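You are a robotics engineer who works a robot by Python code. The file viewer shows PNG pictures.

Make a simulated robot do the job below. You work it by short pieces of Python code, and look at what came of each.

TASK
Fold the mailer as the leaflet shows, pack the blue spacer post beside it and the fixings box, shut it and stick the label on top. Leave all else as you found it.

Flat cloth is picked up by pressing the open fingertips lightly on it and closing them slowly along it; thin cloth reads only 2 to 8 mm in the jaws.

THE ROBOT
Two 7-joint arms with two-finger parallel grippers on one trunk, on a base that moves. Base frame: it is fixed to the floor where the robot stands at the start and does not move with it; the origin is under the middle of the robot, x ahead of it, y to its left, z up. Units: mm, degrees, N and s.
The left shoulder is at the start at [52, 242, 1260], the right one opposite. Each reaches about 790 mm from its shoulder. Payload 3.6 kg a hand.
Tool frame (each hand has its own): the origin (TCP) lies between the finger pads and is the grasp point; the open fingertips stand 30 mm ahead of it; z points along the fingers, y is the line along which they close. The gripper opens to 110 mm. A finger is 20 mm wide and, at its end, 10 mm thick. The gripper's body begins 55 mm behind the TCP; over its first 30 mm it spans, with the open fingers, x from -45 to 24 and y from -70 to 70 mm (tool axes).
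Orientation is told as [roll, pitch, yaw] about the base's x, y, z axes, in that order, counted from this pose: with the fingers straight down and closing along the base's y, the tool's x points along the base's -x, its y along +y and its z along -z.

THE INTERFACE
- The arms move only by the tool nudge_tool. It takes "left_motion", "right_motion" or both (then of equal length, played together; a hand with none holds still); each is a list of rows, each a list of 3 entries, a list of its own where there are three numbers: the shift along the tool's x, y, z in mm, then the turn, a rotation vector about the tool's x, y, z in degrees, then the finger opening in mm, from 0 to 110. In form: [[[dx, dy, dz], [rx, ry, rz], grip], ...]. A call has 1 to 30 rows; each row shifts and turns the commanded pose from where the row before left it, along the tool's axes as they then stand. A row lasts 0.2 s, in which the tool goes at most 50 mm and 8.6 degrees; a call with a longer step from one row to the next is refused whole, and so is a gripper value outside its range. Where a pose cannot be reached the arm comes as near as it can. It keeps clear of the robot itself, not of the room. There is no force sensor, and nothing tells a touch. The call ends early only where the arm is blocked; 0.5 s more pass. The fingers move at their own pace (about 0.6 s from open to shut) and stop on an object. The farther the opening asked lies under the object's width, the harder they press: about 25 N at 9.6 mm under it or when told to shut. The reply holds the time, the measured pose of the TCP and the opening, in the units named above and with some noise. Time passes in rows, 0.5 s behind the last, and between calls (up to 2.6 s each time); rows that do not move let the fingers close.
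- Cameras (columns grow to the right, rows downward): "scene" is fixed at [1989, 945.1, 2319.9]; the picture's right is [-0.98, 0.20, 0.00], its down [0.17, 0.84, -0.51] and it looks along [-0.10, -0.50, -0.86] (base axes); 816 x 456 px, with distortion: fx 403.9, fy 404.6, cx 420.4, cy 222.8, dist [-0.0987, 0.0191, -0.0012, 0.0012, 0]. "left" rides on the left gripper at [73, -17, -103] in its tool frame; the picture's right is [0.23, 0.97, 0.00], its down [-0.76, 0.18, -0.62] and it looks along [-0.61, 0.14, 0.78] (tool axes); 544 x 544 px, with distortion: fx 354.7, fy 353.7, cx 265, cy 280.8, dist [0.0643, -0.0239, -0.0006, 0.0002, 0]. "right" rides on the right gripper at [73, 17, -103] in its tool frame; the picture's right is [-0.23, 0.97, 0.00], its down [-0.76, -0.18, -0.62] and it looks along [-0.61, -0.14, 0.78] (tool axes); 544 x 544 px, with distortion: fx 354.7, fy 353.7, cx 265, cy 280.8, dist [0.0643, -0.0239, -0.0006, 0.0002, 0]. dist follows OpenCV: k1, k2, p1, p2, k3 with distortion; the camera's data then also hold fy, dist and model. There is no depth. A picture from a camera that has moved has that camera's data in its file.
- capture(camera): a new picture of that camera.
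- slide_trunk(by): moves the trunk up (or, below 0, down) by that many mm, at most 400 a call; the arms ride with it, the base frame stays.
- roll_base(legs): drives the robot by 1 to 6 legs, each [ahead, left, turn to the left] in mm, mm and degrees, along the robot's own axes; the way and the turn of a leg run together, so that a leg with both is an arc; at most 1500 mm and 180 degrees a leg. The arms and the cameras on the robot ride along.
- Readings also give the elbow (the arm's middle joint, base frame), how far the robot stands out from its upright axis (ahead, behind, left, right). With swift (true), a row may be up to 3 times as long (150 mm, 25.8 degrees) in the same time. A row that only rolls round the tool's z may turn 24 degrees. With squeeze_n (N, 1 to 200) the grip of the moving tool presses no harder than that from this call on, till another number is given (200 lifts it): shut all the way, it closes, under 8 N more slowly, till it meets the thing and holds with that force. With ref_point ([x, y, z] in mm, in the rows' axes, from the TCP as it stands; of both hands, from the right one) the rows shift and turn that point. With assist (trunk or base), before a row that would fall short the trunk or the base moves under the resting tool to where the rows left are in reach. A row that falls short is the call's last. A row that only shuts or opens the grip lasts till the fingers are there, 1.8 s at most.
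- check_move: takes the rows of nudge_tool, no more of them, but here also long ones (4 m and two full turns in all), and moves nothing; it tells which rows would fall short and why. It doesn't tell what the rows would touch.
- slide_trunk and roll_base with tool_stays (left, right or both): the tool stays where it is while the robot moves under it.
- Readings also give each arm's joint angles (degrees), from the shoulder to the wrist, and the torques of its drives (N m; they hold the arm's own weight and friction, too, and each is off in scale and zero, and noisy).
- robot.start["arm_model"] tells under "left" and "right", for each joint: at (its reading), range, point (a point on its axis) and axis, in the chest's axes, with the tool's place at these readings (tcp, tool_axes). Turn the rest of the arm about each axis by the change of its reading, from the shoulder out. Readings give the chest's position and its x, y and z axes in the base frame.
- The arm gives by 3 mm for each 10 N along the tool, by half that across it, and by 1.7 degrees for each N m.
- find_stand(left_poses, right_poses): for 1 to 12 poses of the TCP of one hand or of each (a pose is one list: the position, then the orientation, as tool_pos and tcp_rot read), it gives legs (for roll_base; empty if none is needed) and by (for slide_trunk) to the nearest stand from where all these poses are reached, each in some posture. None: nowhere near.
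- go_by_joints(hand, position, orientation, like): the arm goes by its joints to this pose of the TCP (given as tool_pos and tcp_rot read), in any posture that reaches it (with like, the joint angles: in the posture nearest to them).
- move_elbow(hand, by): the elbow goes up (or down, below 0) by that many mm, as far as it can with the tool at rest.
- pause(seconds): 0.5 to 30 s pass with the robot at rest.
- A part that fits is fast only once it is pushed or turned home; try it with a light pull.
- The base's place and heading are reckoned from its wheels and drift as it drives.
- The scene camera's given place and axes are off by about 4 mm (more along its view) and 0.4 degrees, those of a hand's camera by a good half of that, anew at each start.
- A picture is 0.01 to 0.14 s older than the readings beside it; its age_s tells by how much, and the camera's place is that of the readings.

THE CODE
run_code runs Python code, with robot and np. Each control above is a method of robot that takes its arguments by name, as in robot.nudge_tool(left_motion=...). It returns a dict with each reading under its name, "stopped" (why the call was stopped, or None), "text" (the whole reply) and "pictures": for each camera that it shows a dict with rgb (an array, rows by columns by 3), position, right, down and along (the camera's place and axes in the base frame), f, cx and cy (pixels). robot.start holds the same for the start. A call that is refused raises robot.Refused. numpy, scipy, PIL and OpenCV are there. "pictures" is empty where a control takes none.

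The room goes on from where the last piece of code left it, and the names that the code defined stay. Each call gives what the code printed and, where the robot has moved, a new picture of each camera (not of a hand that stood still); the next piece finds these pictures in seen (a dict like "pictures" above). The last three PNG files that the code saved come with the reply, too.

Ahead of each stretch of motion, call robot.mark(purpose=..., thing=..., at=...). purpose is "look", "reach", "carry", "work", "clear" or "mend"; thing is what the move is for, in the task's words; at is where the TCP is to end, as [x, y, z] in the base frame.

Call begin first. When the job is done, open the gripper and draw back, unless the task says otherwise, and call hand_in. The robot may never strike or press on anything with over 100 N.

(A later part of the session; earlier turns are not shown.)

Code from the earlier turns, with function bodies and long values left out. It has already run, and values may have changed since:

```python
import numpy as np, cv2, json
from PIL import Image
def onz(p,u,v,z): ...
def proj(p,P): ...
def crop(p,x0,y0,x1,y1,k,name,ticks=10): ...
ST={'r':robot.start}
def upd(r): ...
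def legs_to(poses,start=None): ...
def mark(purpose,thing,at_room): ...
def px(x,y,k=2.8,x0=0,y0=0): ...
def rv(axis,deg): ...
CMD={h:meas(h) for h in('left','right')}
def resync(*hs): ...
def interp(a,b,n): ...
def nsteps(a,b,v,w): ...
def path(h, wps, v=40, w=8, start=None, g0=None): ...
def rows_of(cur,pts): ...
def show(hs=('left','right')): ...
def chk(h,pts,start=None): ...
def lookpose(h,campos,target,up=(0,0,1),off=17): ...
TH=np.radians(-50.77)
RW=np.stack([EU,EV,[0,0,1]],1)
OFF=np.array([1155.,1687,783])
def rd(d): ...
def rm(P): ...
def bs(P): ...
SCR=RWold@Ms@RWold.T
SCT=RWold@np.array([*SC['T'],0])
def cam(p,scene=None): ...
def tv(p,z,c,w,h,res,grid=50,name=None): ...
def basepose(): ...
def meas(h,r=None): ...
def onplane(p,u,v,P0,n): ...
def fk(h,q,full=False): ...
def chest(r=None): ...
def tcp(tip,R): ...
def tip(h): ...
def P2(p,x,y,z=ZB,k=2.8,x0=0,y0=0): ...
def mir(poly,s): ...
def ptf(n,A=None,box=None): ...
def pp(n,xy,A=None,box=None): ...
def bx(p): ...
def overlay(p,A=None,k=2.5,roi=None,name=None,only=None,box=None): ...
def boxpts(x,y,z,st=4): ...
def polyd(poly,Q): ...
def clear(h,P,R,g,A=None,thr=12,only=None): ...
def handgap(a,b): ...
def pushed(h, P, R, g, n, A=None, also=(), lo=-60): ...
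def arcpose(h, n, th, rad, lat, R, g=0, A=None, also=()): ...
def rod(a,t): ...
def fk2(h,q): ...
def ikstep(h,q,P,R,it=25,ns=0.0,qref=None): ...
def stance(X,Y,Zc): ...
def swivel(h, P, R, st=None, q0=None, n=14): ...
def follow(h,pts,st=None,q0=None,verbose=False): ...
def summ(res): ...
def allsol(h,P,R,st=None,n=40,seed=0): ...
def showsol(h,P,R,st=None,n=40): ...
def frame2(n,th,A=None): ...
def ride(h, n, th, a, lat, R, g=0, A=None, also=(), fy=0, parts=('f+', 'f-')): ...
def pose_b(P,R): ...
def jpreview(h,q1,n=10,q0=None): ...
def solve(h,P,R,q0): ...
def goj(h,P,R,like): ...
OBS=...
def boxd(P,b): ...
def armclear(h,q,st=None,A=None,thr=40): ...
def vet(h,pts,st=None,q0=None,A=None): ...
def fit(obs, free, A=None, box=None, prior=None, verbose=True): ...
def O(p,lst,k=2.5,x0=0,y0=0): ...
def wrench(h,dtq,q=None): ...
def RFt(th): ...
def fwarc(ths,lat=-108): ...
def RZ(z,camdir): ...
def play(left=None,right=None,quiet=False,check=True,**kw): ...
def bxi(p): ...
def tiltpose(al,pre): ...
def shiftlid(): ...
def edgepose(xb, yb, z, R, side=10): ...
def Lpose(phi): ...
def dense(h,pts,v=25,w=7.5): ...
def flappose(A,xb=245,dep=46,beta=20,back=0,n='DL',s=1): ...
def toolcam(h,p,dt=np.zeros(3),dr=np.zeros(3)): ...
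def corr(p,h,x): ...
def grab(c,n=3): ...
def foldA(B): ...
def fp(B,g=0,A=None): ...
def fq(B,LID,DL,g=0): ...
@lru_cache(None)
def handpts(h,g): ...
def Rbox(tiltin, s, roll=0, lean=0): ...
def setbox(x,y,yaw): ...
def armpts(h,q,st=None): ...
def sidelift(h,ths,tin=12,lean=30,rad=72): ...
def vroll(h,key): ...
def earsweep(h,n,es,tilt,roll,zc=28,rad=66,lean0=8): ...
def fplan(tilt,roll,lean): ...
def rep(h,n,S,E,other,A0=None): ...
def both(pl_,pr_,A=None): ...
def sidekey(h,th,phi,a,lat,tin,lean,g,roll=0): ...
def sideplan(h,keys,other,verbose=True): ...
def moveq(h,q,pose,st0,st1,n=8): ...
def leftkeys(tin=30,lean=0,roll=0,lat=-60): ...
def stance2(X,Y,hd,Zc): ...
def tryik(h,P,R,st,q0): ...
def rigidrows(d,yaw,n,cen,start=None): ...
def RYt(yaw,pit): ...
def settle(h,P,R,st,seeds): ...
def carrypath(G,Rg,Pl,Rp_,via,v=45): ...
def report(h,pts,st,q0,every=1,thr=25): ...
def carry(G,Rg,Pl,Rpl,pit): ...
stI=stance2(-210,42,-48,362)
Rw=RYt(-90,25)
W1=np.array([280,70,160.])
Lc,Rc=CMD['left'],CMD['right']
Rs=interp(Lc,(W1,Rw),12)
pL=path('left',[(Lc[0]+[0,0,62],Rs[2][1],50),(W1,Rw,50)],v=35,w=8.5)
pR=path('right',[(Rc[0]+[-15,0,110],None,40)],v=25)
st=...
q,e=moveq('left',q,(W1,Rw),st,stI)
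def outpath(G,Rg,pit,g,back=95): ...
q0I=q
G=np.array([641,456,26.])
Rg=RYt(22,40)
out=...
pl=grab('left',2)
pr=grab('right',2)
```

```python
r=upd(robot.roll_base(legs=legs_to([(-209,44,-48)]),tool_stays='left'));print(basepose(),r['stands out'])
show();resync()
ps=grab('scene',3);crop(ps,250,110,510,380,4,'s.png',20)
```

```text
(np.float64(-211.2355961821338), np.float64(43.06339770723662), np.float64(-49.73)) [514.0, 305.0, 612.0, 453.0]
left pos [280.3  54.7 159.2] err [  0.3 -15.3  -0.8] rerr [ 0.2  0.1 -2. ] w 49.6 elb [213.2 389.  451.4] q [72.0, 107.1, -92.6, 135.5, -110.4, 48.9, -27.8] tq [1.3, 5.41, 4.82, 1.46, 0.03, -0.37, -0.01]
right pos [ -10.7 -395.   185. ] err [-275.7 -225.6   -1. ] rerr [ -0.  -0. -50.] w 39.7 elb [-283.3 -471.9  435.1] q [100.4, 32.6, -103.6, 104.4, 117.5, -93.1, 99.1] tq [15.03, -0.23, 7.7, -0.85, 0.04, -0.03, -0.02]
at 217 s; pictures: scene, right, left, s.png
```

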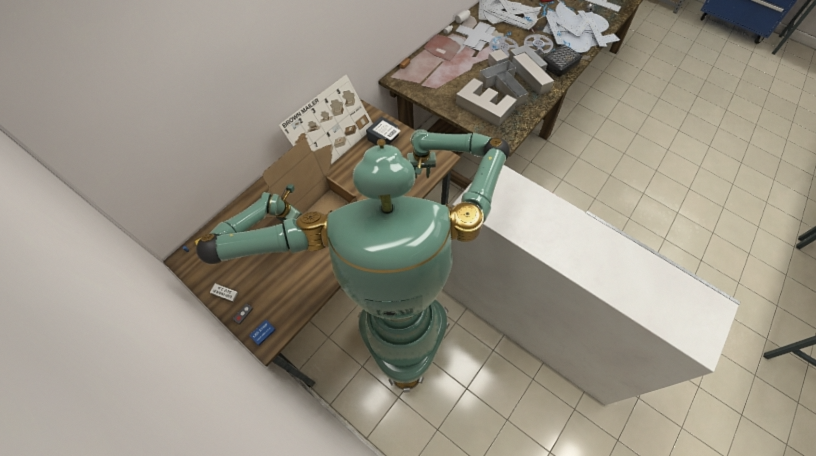

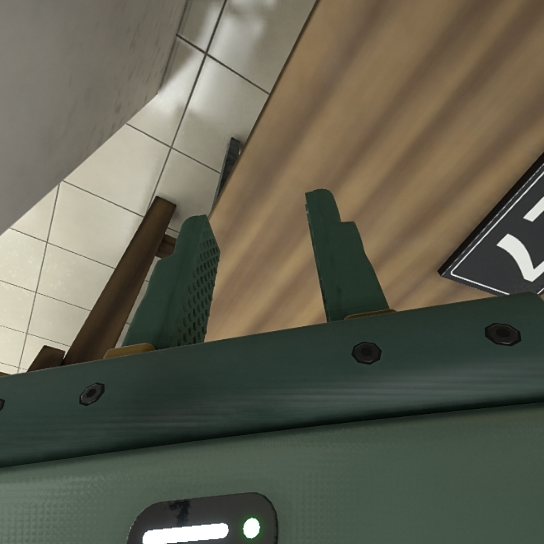

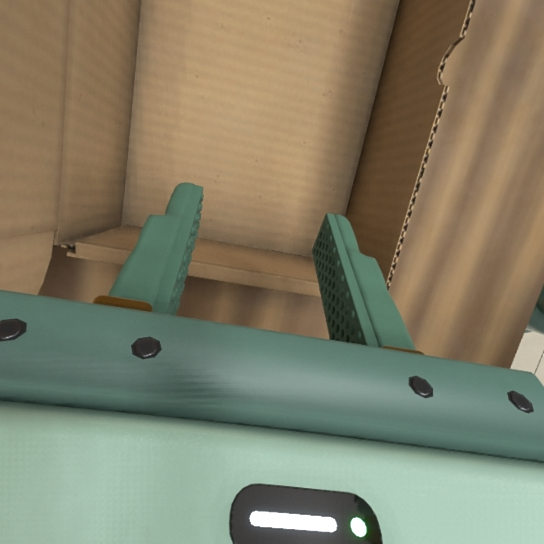

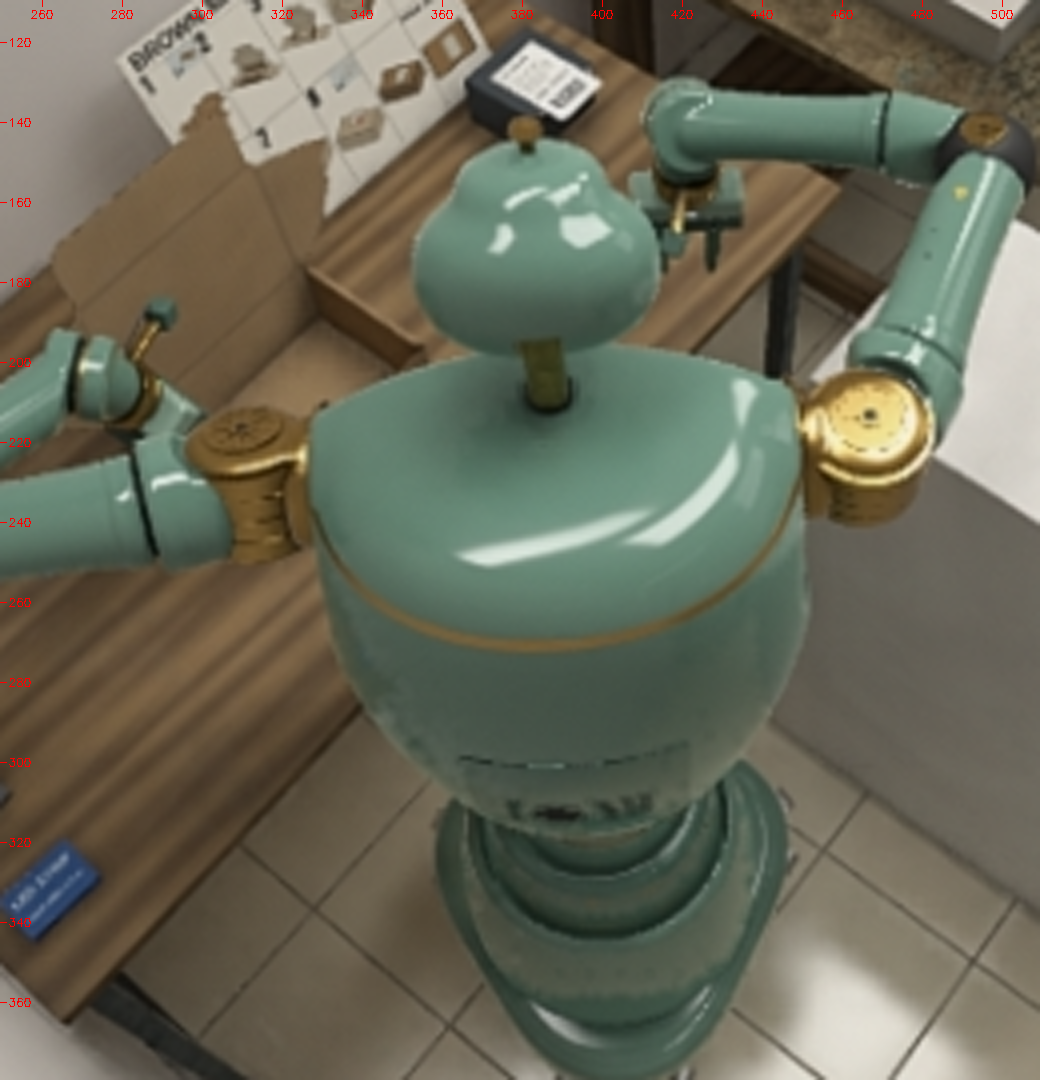

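```python
print(TH,RW,SCR,SCT)
pl_prev=pl;pr_prev=pr
pl=grab('left',3);pr=grab('right',3)
Image.fromarray(np.vstack([crop(pl_prev,0,0,544,310,2.5,None,20),crop(pl,0,0,544,310,2.5,None,20)])).save('l.png')
```

```text
-0.8861036612375212 [[ 0.6  0.8  0. ]
 [-0.8  0.6  0. ]
 [ 0.   0.   1. ]] [[ 1.  0.  0.]
 [-0.  1.  0.]
 [ 0.  0.  1.]] [-43.1  33.1   0. ]
at 217 s; pictures: l.png
```

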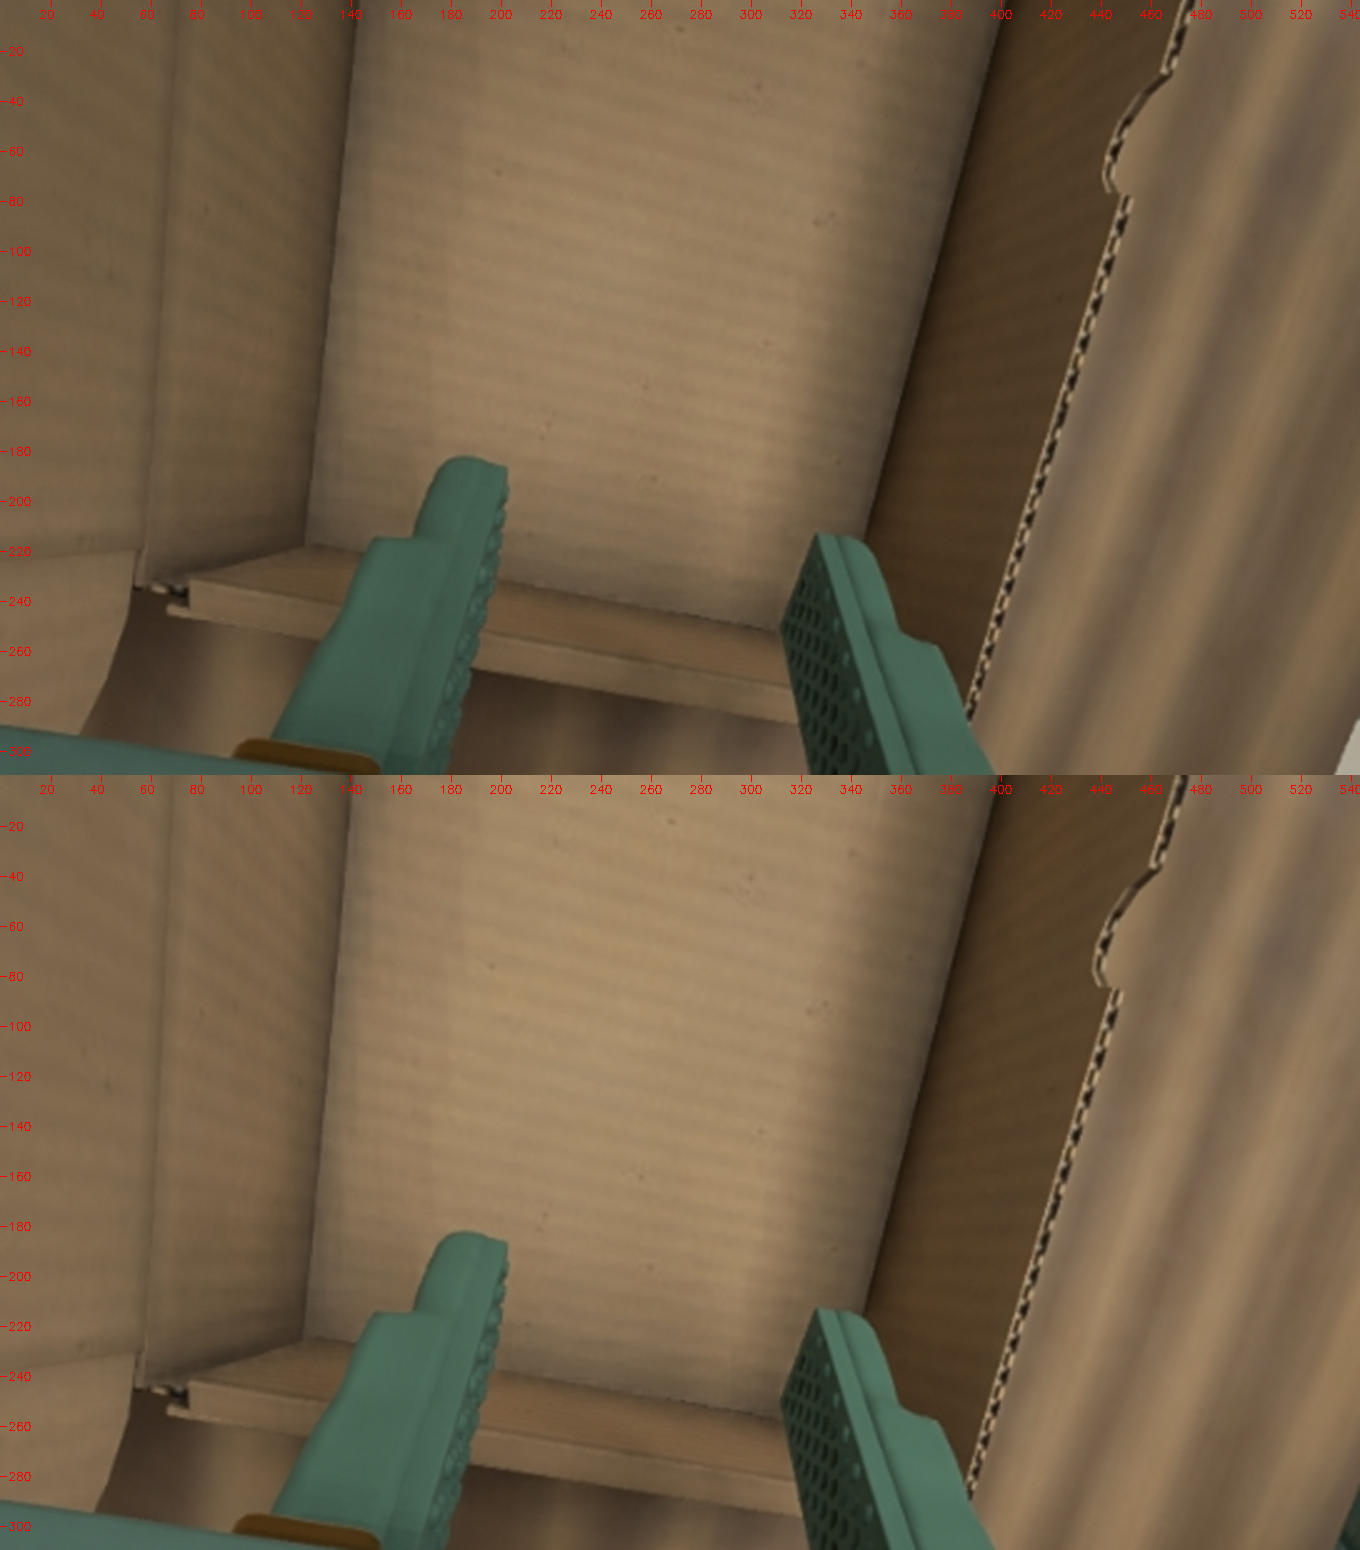

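```python
def reframe(dyaw,t):
    global RW,OFF,TH,SCR,SCT
    Rz=rv([0,0,1],dyaw);RW2=RW@Rz.T;OFF2=Rz@OFF-np.array([t[0],t[1],0.])
    SCR,SCT=RW2@RW.T@SCR,RW2@(RW.T@SCT-OFF+OFF2);RW,OFF,TH=RW2,OFF2,TH-np.radians(dyaw)
    resync()
def fit2d(src,dst):
    s,d=np.array(src)[:,:2],np.array(dst)[:,:2];cs,cd=s.mean(0),d.mean(0);a,b=s-cs,d-cd
    th=np.arctan2((a[:,0]*b[:,1]-a[:,1]*b[:,0]).sum(),(a*b).sum());Rz=rv([0,0,1],np.degrees(th))[:2,:2];t=cd-Rz@cs
    print('yaw',np.degrees(th).round(2),'t',t,'res',np.linalg.norm(s@Rz.T+t-d,axis=1));return np.degrees(th),t
F_=[((758,87),(751,102),-.5),((498,172),(492,191),-.5),((652,479),(649,492),-.5),((838,462),(835,474),-.5),((306,543),(304,562),-.5),((168,612),(168,637),88),((1130,196),(1121,216),86)]
dst=[P2(pl_prev,*a,z_,2.5) for a,b,z_ in F_];src=[P2(pl,*b,z_,2.5) for a,b,z_ in F_]
dy,t=fit2d(src,dst);reframe(dy,t)
print(basepose(),meas('left')[0])
pr=grab('right',3);crop(pr,150,0,544,330,3,'r.png',20)
for uv in((319,0),(270,94),(214,208),(439,273)): print(uv,onz(pr,*uv,-3.5),onz(pr,*uv,5))
print('plate prev',[onz(pr_prev,*uv,5) for uv in((86,75),(166,211),(27,259))])
```

```text
yaw 1.63 t [0.8 4.7] res [0.  0.3 0.4 0.1 0.3 0.6 0.4]
(np.float64(-211.55557535229605), np.float64(41.775039795005114), np.float64(-48.10184940522541)) [279.5  67.4 159.2]
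(319, 0) [  -1.8 -309.4   -3.5] [  -2.7 -309.8    5. ]
(270, 94) [  -3.  -369.9   -3.5] [  -3.9 -368.5    5. ]
(214, 208) [  -2.  -473.3   -3.5] [  -2.9 -468.9    5. ]
(439, 273) [ 228.1 -429.2   -3.5] [ 220.5 -426.1    5. ]
plate prev [array([ 206.7, -278.3,    5. ]), array([ 313.7, -265.6,    5. ]), array([ 333.6, -412.5,    5. ])]
at 217 s; pictures: r.png
```

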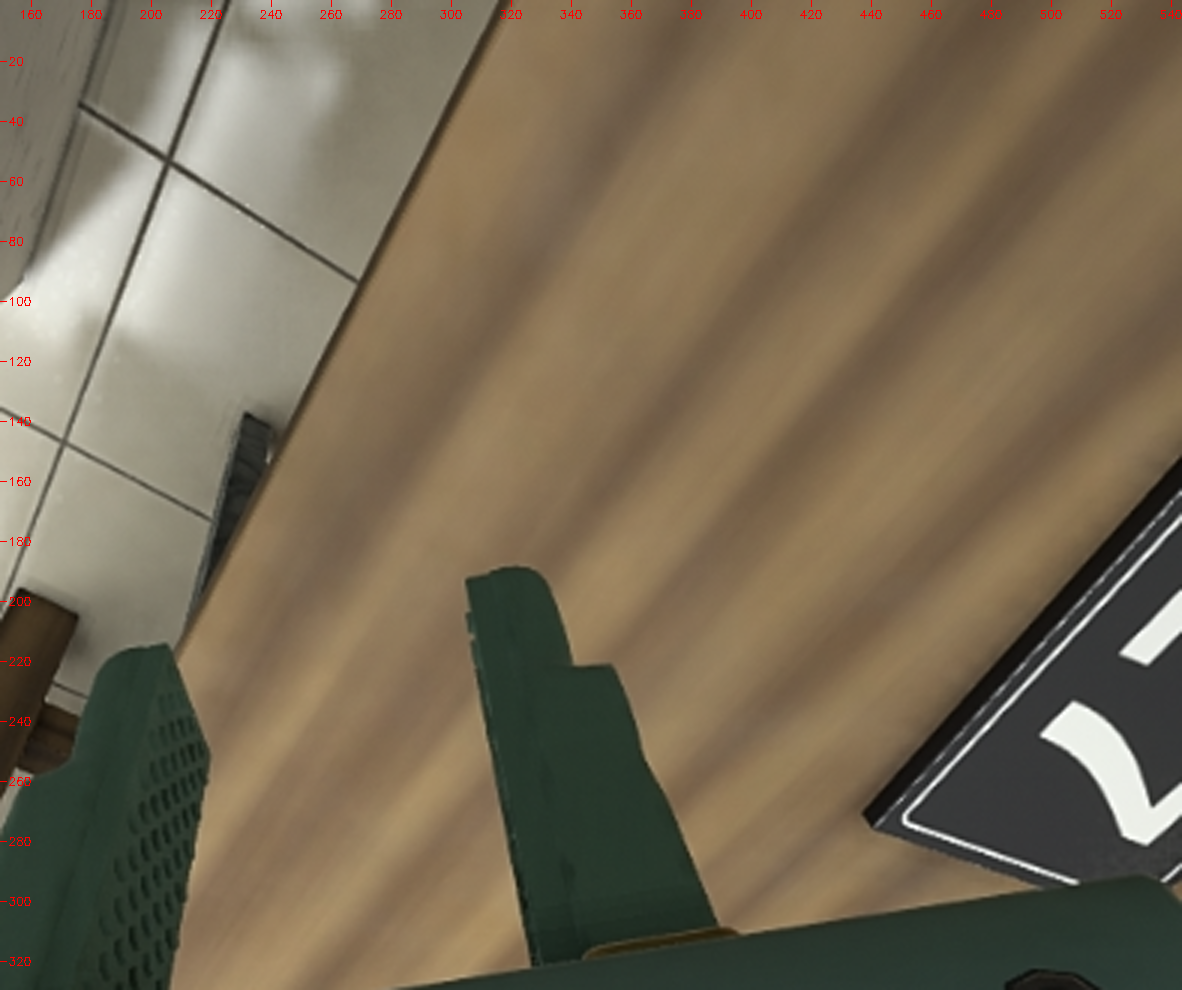

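```python
r=upd(robot.slide_trunk(by=-78,tool_stays='left'));show();resync();print(chest()[0])
G=np.array([641,456,27.]);Rg=RYt(22,46)
Hov=np.array([575,405,112.]);Rh=RYt(12,30)
out=path('left',[((297,170,145),RYt(-88,25),50),((365,238,135),RYt(-70,25),50),((490,335,122),RYt(-25,22),50),(Hov,Rh,50)],v=45,w=8.5)
fin=path('left',[(G-40*Rg[:,2],Rg,50),(G,Rg,50)],start=(Hov,Rh),v=25)
res=report('left',out+fin,None,None,2)
print(chk('left',out+fin))
```

```text
left pos [278.6  68.6 159.4] err [-0.9  1.2  0.2] rerr [0. 0. 0.] w 49.6 elb [173.9 411.7 403.8] q [78.5, 118.5, -78.9, 142.5, -98.2, 61.2, -37.5] tq [-0.75, 3.97, 4.67, -0.37, 0.03, -0.36, 0.01]
right pos [   2.2 -388.8  108.4] err [  0.9   1.6 -76.6] rerr [-0.1 -0.1 -0. ] w 39.7 elb [-257.7 -491.6  372.5] q [108.0, 33.6, -107.6, 110.7, 116.6, -89.5, 102.3] tq [13.77, -0.55, 7.3, -1.39, -0.09, 0.04, -0.07]
[-161.8  -13.7  352.6]
[285. 102. 155.] 0 [ 79. 125. -83. 140. -94.  59. -47.] [142. 420. 412.] {} {}
[297. 170. 145.] 0 [ 80. 134. -89. 134. -85.  60. -66.] [ 94. 432. 421.] {} {}
[342. 215. 138.] 0 [ 81. 134. -92. 124. -83.  59. -65.] [ 92. 433. 415.] {} {}
[386. 254. 133.] 0 [ 81. 132. -93. 114. -83.  57. -57.] [103. 432. 411.] {} {}
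[428. 286. 128.] 0 [ 80. 128. -93. 106. -84.  54. -45.] [121. 427. 409.] {} {}
[469. 319. 124.] 0 [ 78. 124. -92.  97. -86.  53. -31.] [146. 419. 406.] {} {}
[507. 349. 120.] 0 [ 77. 119. -92.  88. -89.  51. -17.] [168. 410. 400.] {} {}
[541. 377. 116.] 0 [ 76. 115. -93.  81. -93.  47.  -1.] [187. 401. 393.] {} {}
[575. 405. 112.] 0 [ 74. 109. -93.  71. -98.  45.  15.] [213. 386. 382.] {} {}
[595. 425.  83.] 0 [  75.  105. -101.   67. -103.   31.   34.] [227. 377. 368.] {} {}
[614. 445.  55.] 0 [  75.   98. -111.   59. -120.   18.   66.] [250. 357. 348.] {} {}
[641. 456.  27.] 0 [  65.   86. -116.   38.  -58.   10.   22.] [284. 314. 309.] {} {'f+:table': 1.5, 'f-:table': 1.5}
every row is in reach
at 218 s; pictures: scene, right
```

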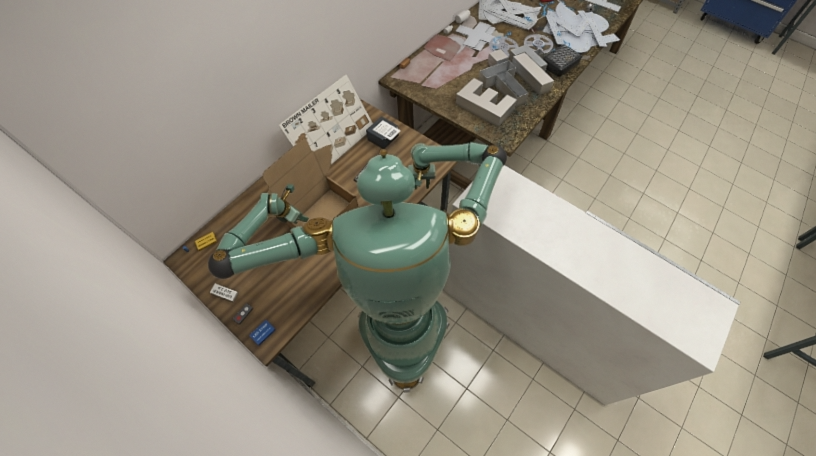

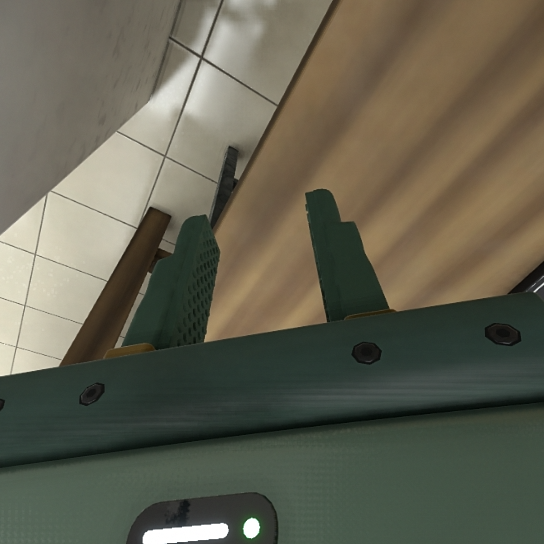

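```python
mark('reach','blue spacer post',Hov)
ok=play(out,None)
pl=grab('left',4);plH=pl;crop(pl,0,0,544,340,2.5,'l.png',20);print(pl['position'])
```

```text
left pos [576.5 403.1 111.5] err [ 1.5 -1.9 -0.5] rerr [-0.2 -0.   0.2] w 49.6 elb [213.4 386.4 382.7] q [74.3, 109.2, -92.6, 71.2, -97.3, 45.0, 15.6] tq [-0.56, 8.2, 5.88, -2.19, -0.14, -0.47, -0.03]
[579.1 420.6 234.4]
at 222 s; pictures: scene, left, l.png
```

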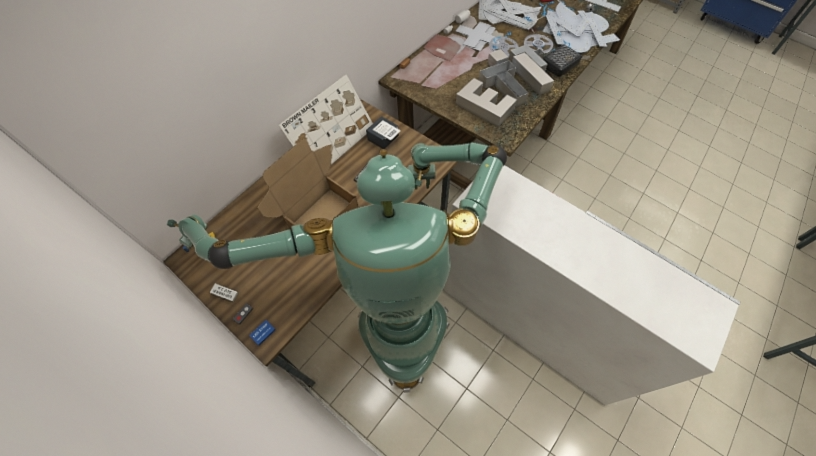

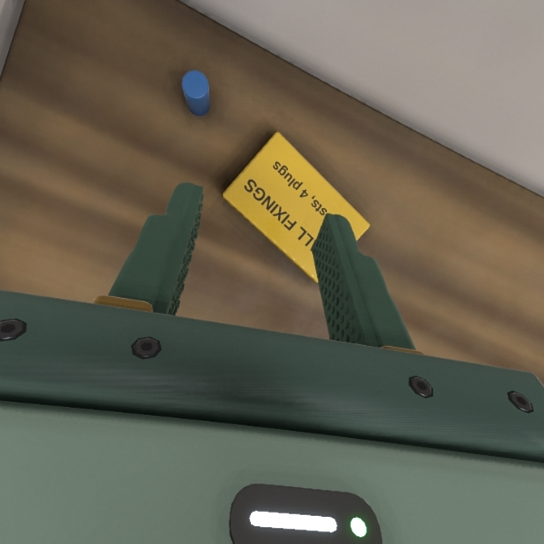

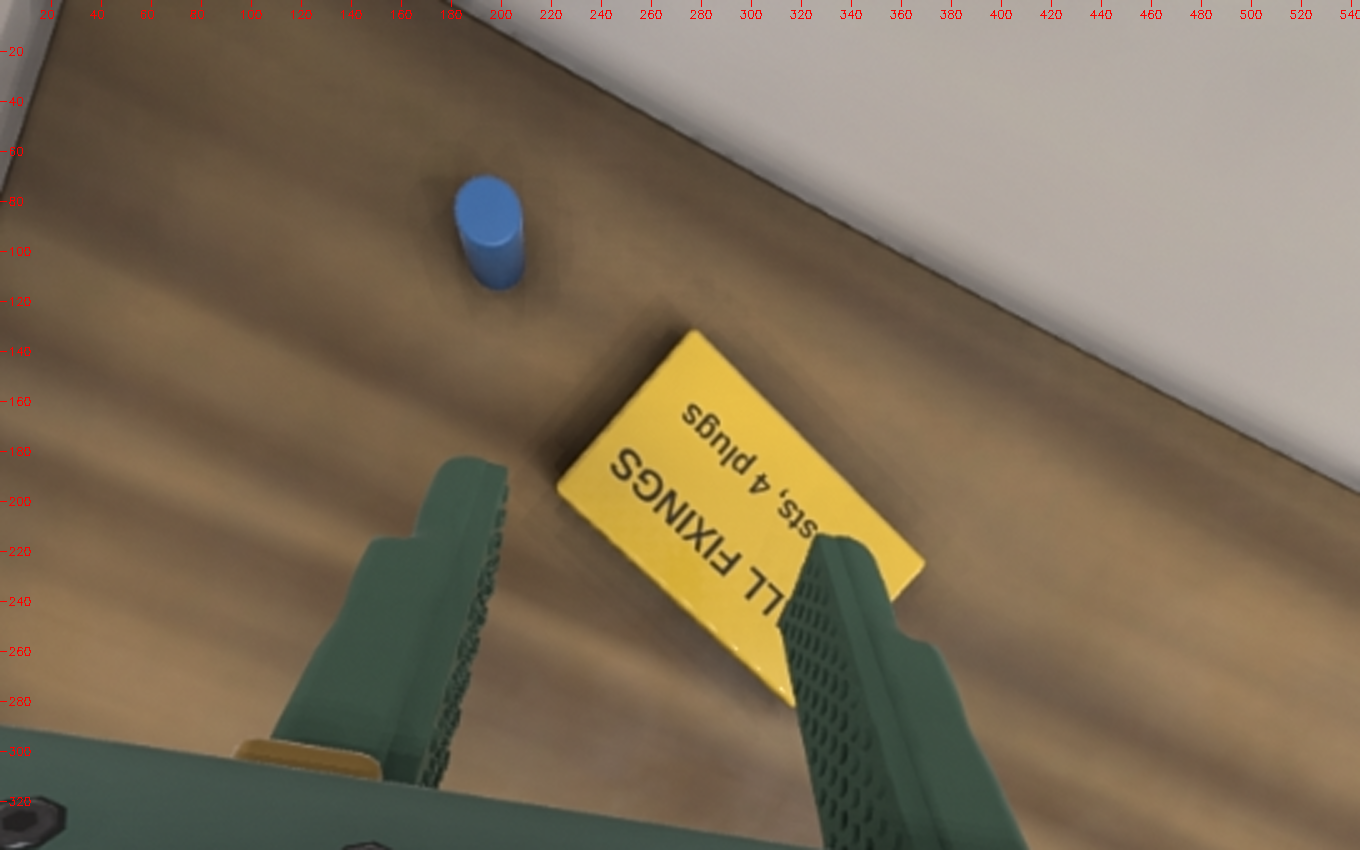

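```python
for z_ in(25,30,35,40,45):
    c_=P2(pl,488,211,z_,2.5);d_=np.linalg.norm(P2(pl,454,213,z_,2.5)-P2(pl,522,213,z_,2.5));print(z_,c_,d_,P2(ps,171/7*4+(160-250)*4,0,z_,4,250,110)[:0])
e_=P2(pl,501,290,-3.5,2.5);u=e_-pl['position'];u[2]=0;u/=np.linalg.norm(u);print('foot',e_+7.5*u)
ps0=dict(ps);
def PS(x,y,z_): return onz(ps,*px(x,y,7,160,215),z_)
print('scene foot',PS(192,248,-3.5),'top',PS(171,226,30))
for z_ in(15,20,25,30):
    Y4=np.array([P2(pl,*uv,z_,2.5) for uv in((695,329),(925,564),(797,709),(557,488))]);S4=np.array([PS(*uv,z_) for uv in((243,182),(371,117),(399,180),(270,246))])
    print(z_,Y4.mean(0),np.linalg.norm(Y4-np.roll(Y4,1,0),axis=1),np.degrees(np.arctan2(*(Y4[1]-Y4[0]+Y4[2]-Y4[3])[1::-1])).round(1),S4.mean(0))
print('walls',P2(pl,445,0,-3.5,2.5),P2(pl,1358,492,-3.5,2.5),P2(pl,62,0,-3.5,2.5),P2(pl,0,200,-3.5,2.5))
```

```text
25 [641.9 460.3  25. ] 14.228343792934018 []
30 [640.4 459.4  30. ] 13.888533386720823 []
35 [638.9 458.4  35. ] 13.548722980507579 []
40 [637.4 457.5  40. ] 13.208912574294335 []
45 [635.9 456.5  45. ] 12.869102168081142 []
foot [641.6 460.5  -3.5]
scene foot [643.4 456.9  -3.5] top [639.3 455.7  30. ]
15 [606.1 379.6  15. ] [49.3 80.7 48.9 81.4] -108.9 [600.5 374.6  15. ]
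20 [605.5 380.5  20. ] [48.2 78.9 47.8 79.6] -108.9 [596.4 374.8  20. ]
25 [604.9 381.5  25. ] [47.  77.  46.7 77.7] -108.9 [592.4 375.   25. ]
30 [604.2 382.4  30. ] [45.9 75.2 45.6 75.8] -108.9 [588.3 375.1  30. ]
walls [687.2 490.4  -3.5] [686.8 219.5  -3.5] [648.4 562.6  -3.5] [603.8 562.1  -3.5]
at 222 s; pictures: none, as the robot has not moved
```

```python
resync('left')
post=np.array([641.6,460.4,0])
for yaw,pit in((22,42),(15,42),(28,42),(22,45)):
    Rg=RYt(yaw,pit);G=post-10*np.array([np.cos(np.radians(yaw)),np.sin(np.radians(yaw)),0])+[0,0,30.5]
    fin=path('left',[(G-38*Rg[:,2]+[6,0,6],RYt(yaw,pit-5),38),(G,Rg,38)],v=22)
    print(yaw,pit,[r_[4].round().astype(int).tolist() for r_ in follow('left',fin)[-3:]],chk('left',fin))
```

```text
22 42 [[77, 98, -107, 52, -89, 30, 25], [77, 94, -114, 47, -79, 23, 24], [73, 88, -121, 40, -58, 16, 15]] every row is in reach
15 42 [[83, 99, -114, 50, -74, 28, 6], [86, 94, -125, 45, -57, 21, -2], [80, 87, -135, 38, -16, 16, -26]] every row is in reach
28 42 [[73, 97, -103, 53, -99, 34, 38], [72, 93, -108, 48, -93, 27, 40], [68, 88, -113, 41, -81, 20, 38]] every row is in reach
22 45 [[75, 99, -107, 56, -96, 26, 36], [75, 95, -114, 51, -90, 19, 38], [72, 89, -120, 44, -73, 11, 33]] every row is in reach
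at 222 s; pictures: scene
```

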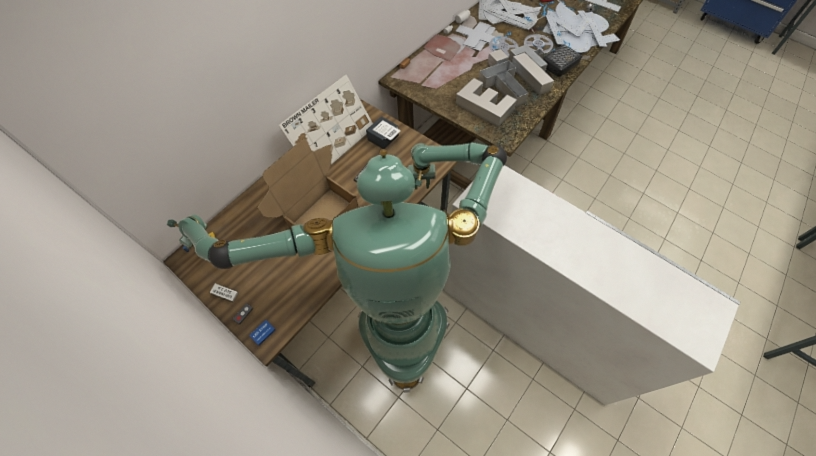

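```python
yaw,pit=28,39
Rg=RYt(yaw,pit);G=post-9*np.array([np.cos(np.radians(yaw)),np.sin(np.radians(yaw)),0])+[0,0,31.5]
fin=path('left',[(G-40*Rg[:,2]+[5,0,6],RYt(yaw-2,pit-3),38),(G,Rg,38,16)],v=22)
mark('reach','blue spacer post',G)
ok=play(fin,None)
pl=grab('left',2);im=crop(pl,100,60,440,340,3,None,20)
for P in(post+[0,0,26],post+[0,0,-3.5]):
    uv=(proj(pl,P)[0]-[100,60]+.5)*3;cv2.drawMarker(im,tuple(uv.astype(int)),(255,0,0),0,14,1)
P,R=meas('left')
for k in(0,30):
    uv=(proj(pl,P+k*R[:,2])[0]-[100,60]+.5)*3;cv2.drawMarker(im,tuple(uv.astype(int)),(0,255,255),0,14,1)
Image.fromarray(im).save('l.png')
```

```text
left pos [632.5 457.5  31.6] err [-1.1  1.3  0.1] rerr [ 0.4 -0.  -0.2] w 38.1 elb [284.  313.5 312.3] q [66.2, 85.8, -111.5, 36.1, -68.0, 24.4, 23.0] tq [3.24, 11.4, 1.47, -4.55, -0.13, -0.53, 0.01]
at 224 s; pictures: scene, left, l.png
```

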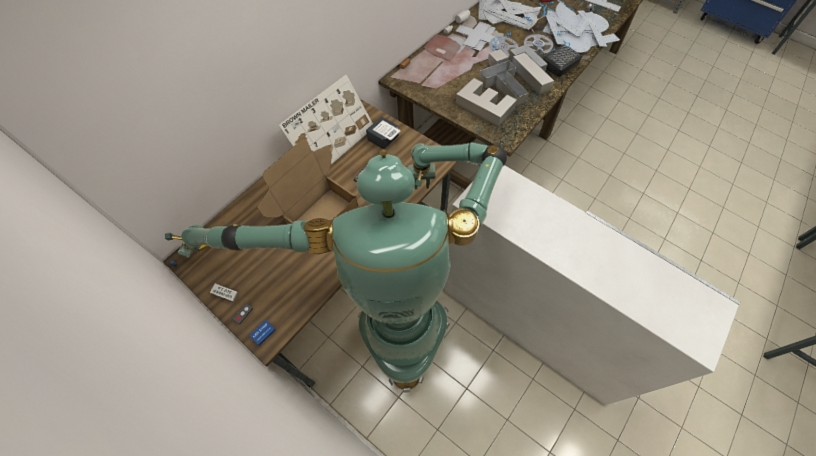

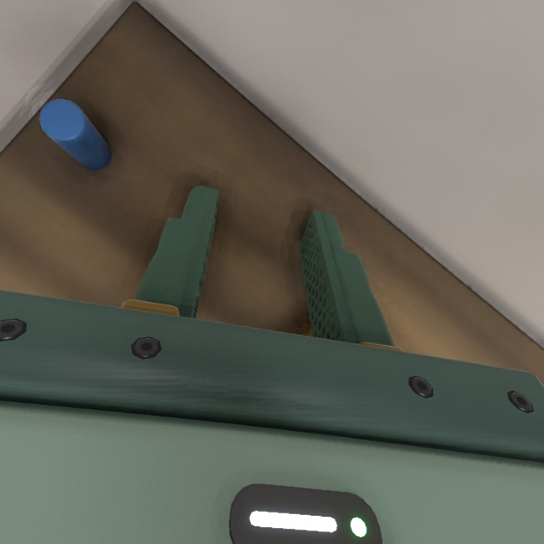

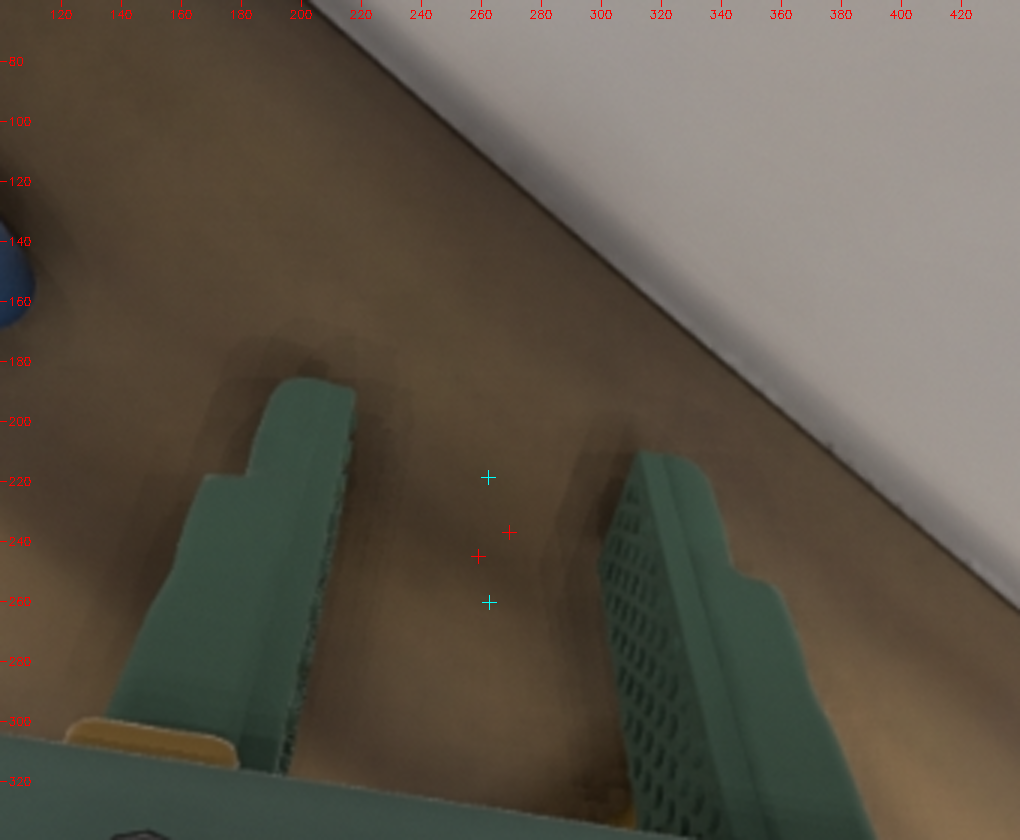

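```python
pl=grab('left',4);crop(pl,0,0,340,340,3,'l.png',20)
ps=grab('scene',6);crop(ps,140,200,280,320,8,'s.png',20)
print(pl['position'],onz(pl,63,120,26),onz(pl,96,156,-3.5),onz(pl,135,2,-3.5))
```

```text
[616.  466.5 154.6] [628.7 537.7  26. ] [628.3 536.   -3.5] [688.9 562.4  -3.5]
at 224 s; pictures: l.png, s.png
```

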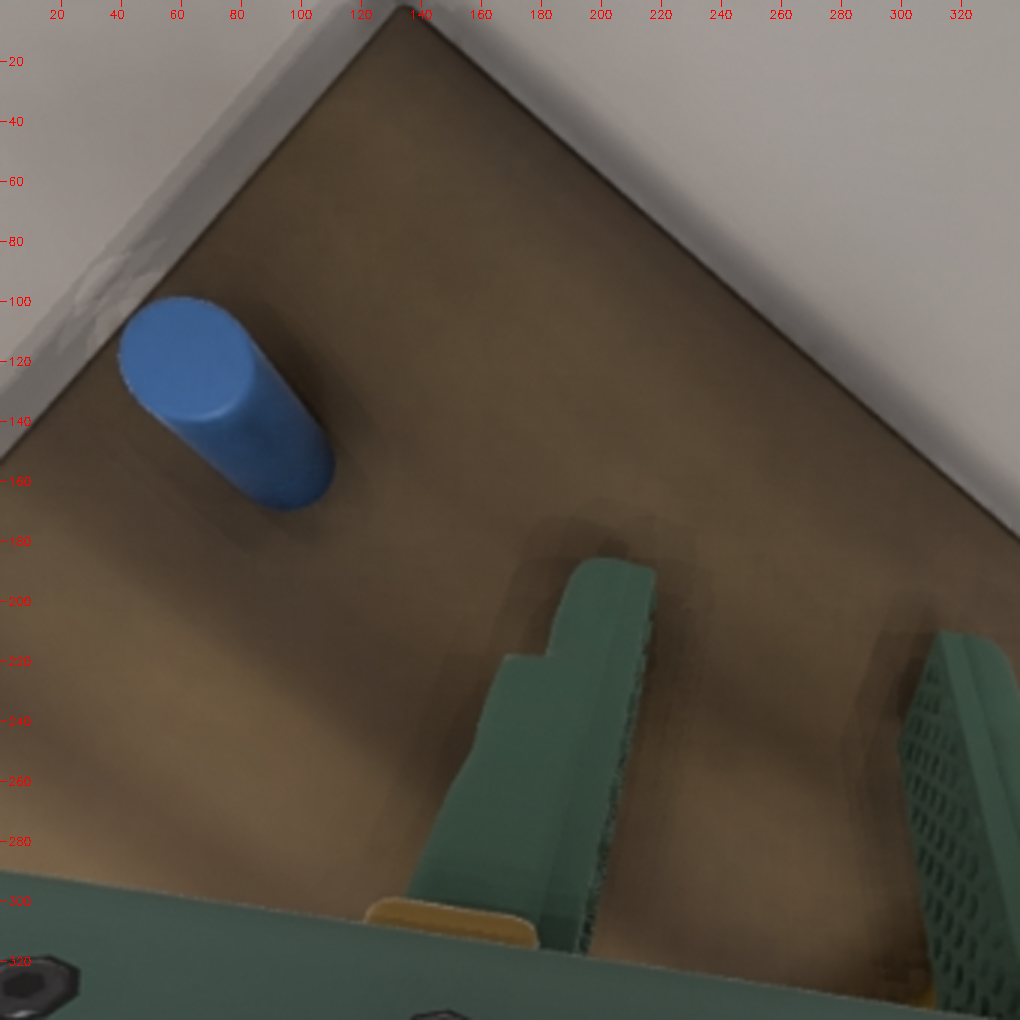

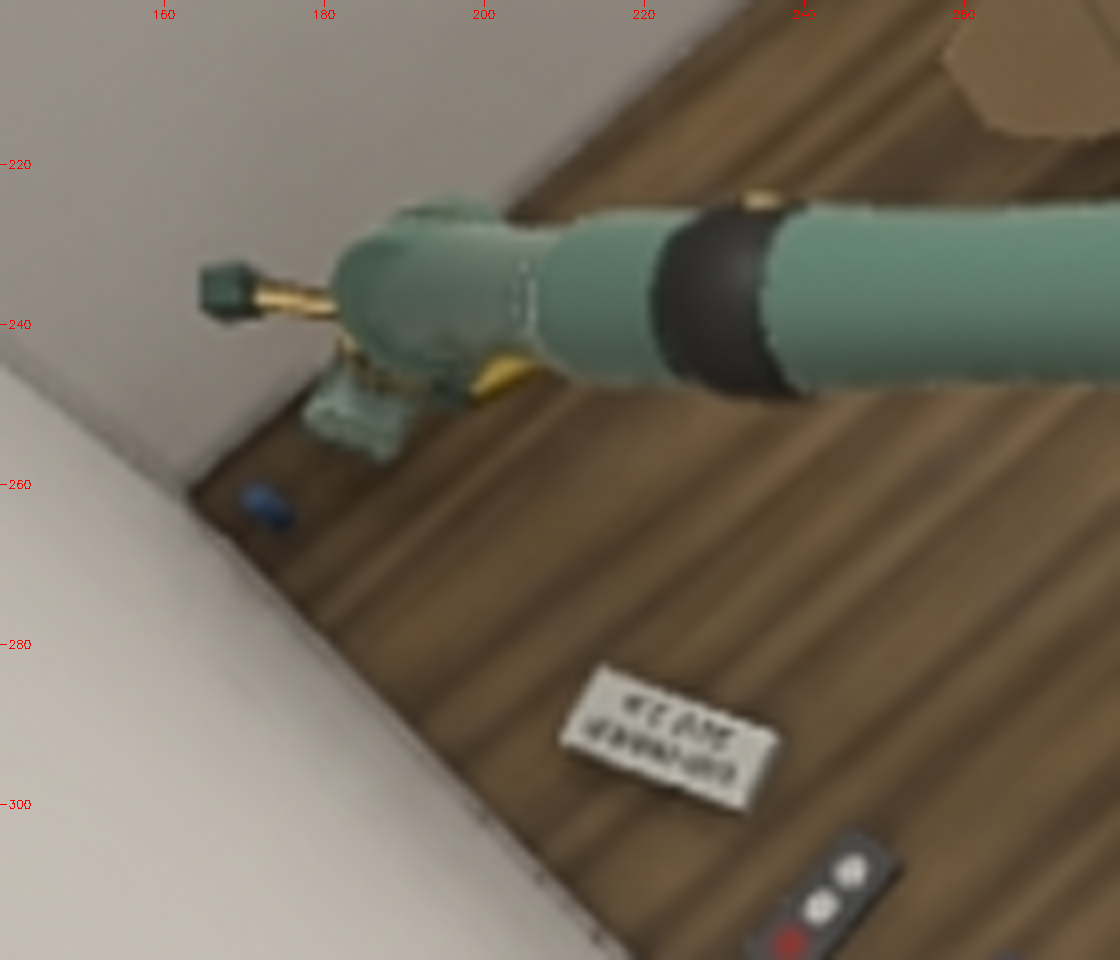

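```python
print('scene cam',ps['position'])
for uv in((140,241.8),(150,250.5),(160,259)): print(onplane(ps,*uv,np.array([690,0,0.]),np.array([1,0,0.])))
print([onz(pl,u,v,-3.5) for u,v in((0,154),(45,104),(131,2))])
# post axis from silhouettes
print('top',[onz(pl,*px(x,y,3),26) for x,y in((119,358),(255,362),(180,297),(197,419))])
post=np.array([628.5,537.3,0])
qn=np.array(ST['r']['left_joint angles'])
for pit in(45,52,58):
  for yaw in(45,52,60,68):
    Rg=RYt(yaw,pit);sp,cp=np.sin(np.radians(pit)),np.cos(np.radians(pit))
    ahead=30*sp-4
    G=post-ahead*np.array([np.cos(np.radians(yaw)),np.sin(np.radians(yaw)),0])+[0,0,2+30*cp+10*sp]
    H=handpts('left',26);W={k:v@Rg.T+G for k,v in H.items()}
    q=qn
    for p_,R_ in interp(CMD['left'],(G,Rg),10): q,e,el=tryik('left',p_,R_,chest(),q)
    print(pit,yaw,G.round(),'maxY',{k:round(v[:,1].max(),1) for k,v in W.items() if k!='wrist'},'minZ body',W['body'][:,2].min().round(),round(e,1),q.round())
```

```text
scene cam [-638.2  427.7 1536.9]
[690.  557.8 167.7]
[690.  559.6  93. ]
[690.  561.1  13.5]
[array([605.5, 562.7,  -3.5]), array([632.2, 562.7,  -3.5]), array([687.8, 563.5,  -3.5])]
top [array([624.2, 543.2,  26. ]), array([633.1, 532.8,  26. ]), array([633.6, 542.6,  26. ]), array([624.1, 533.4,  26. ])]
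45 45 [616. 525.  30.] maxY {'f+': np.float64(535.9), 'f-': np.float64(561.4), 'body': np.float64(549.2), 'cam': np.float64(550.7)} minZ body 37.0 0.0 [  53.   79. -115.   20.  -59.   26.   37.]
45 52 [618. 524.  30.] maxY {'f+': np.float64(538.0), 'f-': np.float64(560.2), 'body': np.float64(540.9), 'cam': np.float64(546.3)} minZ body 37.0 11.7 [  58.   73. -141.   13.  -37.   31.   38.]
45 60 [620. 522.  30.] maxY {'f+': np.float64(540.4), 'f-': np.float64(558.4), 'body': np.float64(531.4), 'cam': np.float64(541.2)} minZ body 37.0 55.4 [  60.   73. -147.   16.  -36.   35.   46.]
45 68 [622. 521.  30.] maxY {'f+': np.float64(542.7), 'f-': np.float64(556.2), 'body': np.float64(522.0), 'cam': np.float64(536.0)} minZ body 37.0 88.6 [  64.   72. -147.   18.  -41.   40.   53.]
52 45 [615. 523.  28.] maxY {'f+': np.float64(535.3), 'f-': np.float64(560.7), 'body': np.float64(542.8), 'cam': np.float64(537.5)} minZ body 27.0 0.0 [  62.   83. -123.   34. -106.   19.   87.]
52 52 [616. 522.  28.] maxY {'f+': np.float64(537.3), 'f-': np.float64(559.5), 'body': np.float64(533.8), 'cam': np.float64(531.7)} minZ body 27.0 0.0 [  61.   79. -123.   27.  -97.   27.   79.]
52 60 [619. 520.  28.] maxY {'f+': np.float64(539.6), 'f-': np.float64(557.6), 'body': np.float64(523.6), 'cam': np.float64(525.2)} minZ body 27.0 38.8 [  71.   74. -147.   25.  -73.   29.   78.]
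52 68 [621. 519.  28.] maxY {'f+': np.float64(541.8), 'f-': np.float64(555.3), 'body': np.float64(513.6), 'cam': np.float64(518.8)} minZ body 27.0 66.8 [  65.   71. -147.   20.  -62.   37.   73.]
58 45 [613. 522.  26.] maxY {'f+': np.float64(534.7), 'f-': np.float64(560.1), 'body': np.float64(537.7), 'cam': np.float64(526.6)} minZ body 17.0 0.0 [  61.   83. -122.   39. -138.   24.  116.]
58 52 [615. 520.  26.] maxY {'f+': np.float64(536.6), 'f-': np.float64(558.8), 'body': np.float64(528.1), 'cam': np.float64(519.5)} minZ body 17.0 0.0 [  62.   79. -124.   33. -123.   29.  104.]
58 60 [618. 519.  26.] maxY {'f+': np.float64(538.9), 'f-': np.float64(556.9), 'body': np.float64(517.4), 'cam': np.float64(511.8)} minZ body 17.0 2.1 [  56.   69. -131.   15.  -91.   35.   85.]
58 68 [620. 517.  26.] maxY {'f+': np.float64(541.1), 'f-': np.float64(554.5), 'body': np.float64(506.9), 'cam': np.float64(504.5)} minZ body 17.0 57.0 [  63.   69. -147.   19.  -74.   38.   86.]
at 224 s; pictures: none, as the robot has not moved
```

```python
OBS['wall']=([-2000,562,-783],[2000,900,2000]);OBS['back']=([687,-2000,-783],[900,2000,2000])
resync('left')
yaw,pit=52,54
def postgrasp(post,yaw,pit):
    sp,cp=np.sin(np.radians(pit)),np.cos(np.radians(pit))
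    return post-(30*sp-5)*np.array([np.cos(np.radians(yaw)),np.sin(np.radians(yaw)),0])+[0,0,2.5+30*cp+10*sp],RYt(yaw,pit)
G,Rg=postgrasp(post,yaw,pit);pre=G-34*Rg[:,2]
c=CMD['left']
sw=path('left',[(c[0]+[-22,2,16],interp(c,(G,Rg),4)[0][1],25),(pre,Rg,25)],v=16,w=7)
for x,r_ in zip(sw,follow('left',sw)):
    W=np.vstack(list(handpts('left',25).values()))@x[1].T+x[0]
    print(x[0].round(),'wall',(562.5-W[:,1].max()).round(1),'post',(np.hypot(W[W[:,2]<30,0]-post[0],W[W[:,2]<30,1]-post[1]).min()-7).round(1) if (W[:,2]<30).any() else None,r_[4].round())
print(chk('left',sw+path('left',[(G,Rg,25)],start=(pre,Rg),v=12)))
```

```text
[622. 458.  40.] wall 65.6 post 38.7 [  73.   92. -113.   47.  -98.   26.   49.]
[611. 459.  48.] wall 68.2 post 39.7 [  74.   95. -110.   55. -117.   30.   65.]
[608. 470.  48.] wall 57.3 post 32.0 [  73.   95. -110.   55. -126.   32.   76.]
[605. 480.  48.] wall 46.1 post 26.9 [  72.   94. -111.   55. -133.   35.   85.]
[602. 490.  48.] wall 35.2 post 21.9 [  72.   93. -112.   54. -137.   39.   93.]
[600. 500.  48.] wall 24.5 post 20.0 [  71.   91. -113.   52. -140.   42.   98.]
every row is in reach
at 224 s; pictures: scene
```

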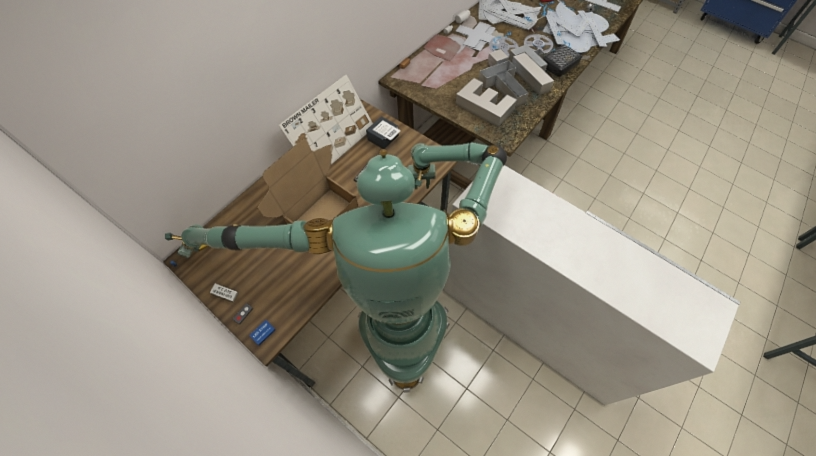

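```python
mark('mend','blue spacer post',G)
ok=play(sw,None)
def viewpost():
    global pl
    pl=grab('left',3);im=crop(pl,120,60,420,340,3.5,None,20)
    for P in(post+[0,0,26],post+[0,0,-3.5]):
        uv=(proj(pl,P)[0]-[120,60]+.5)*3.5;cv2.drawMarker(im,tuple(uv.astype(int)),(255,0,0),0,14,1)
    P,R=meas('left')
    for k in(0,30,60):
        uv=(proj(pl,P+k*R[:,2])[0]-[120,60]+.5)*3.5;cv2.drawMarker(im,tuple(uv.astype(int)),(0,255,255),0,14,1)
    Image.fromarray(im).save('l.png')
viewpost()
```

```text
left pos [601.  499.7  46.3] err [ 1.3 -0.8 -1.9] rerr [-0.3 -0.2 -0.1] w 24.4 elb [273.  326.7 324.9] q [68.6, 90.6, -111.9, 51.3, -139.4, 41.0, 98.9] tq [1.67, 10.81, 2.36, -4.28, -0.35, 0.15, -0.05]
at 226 s; pictures: scene, left, l.png
```

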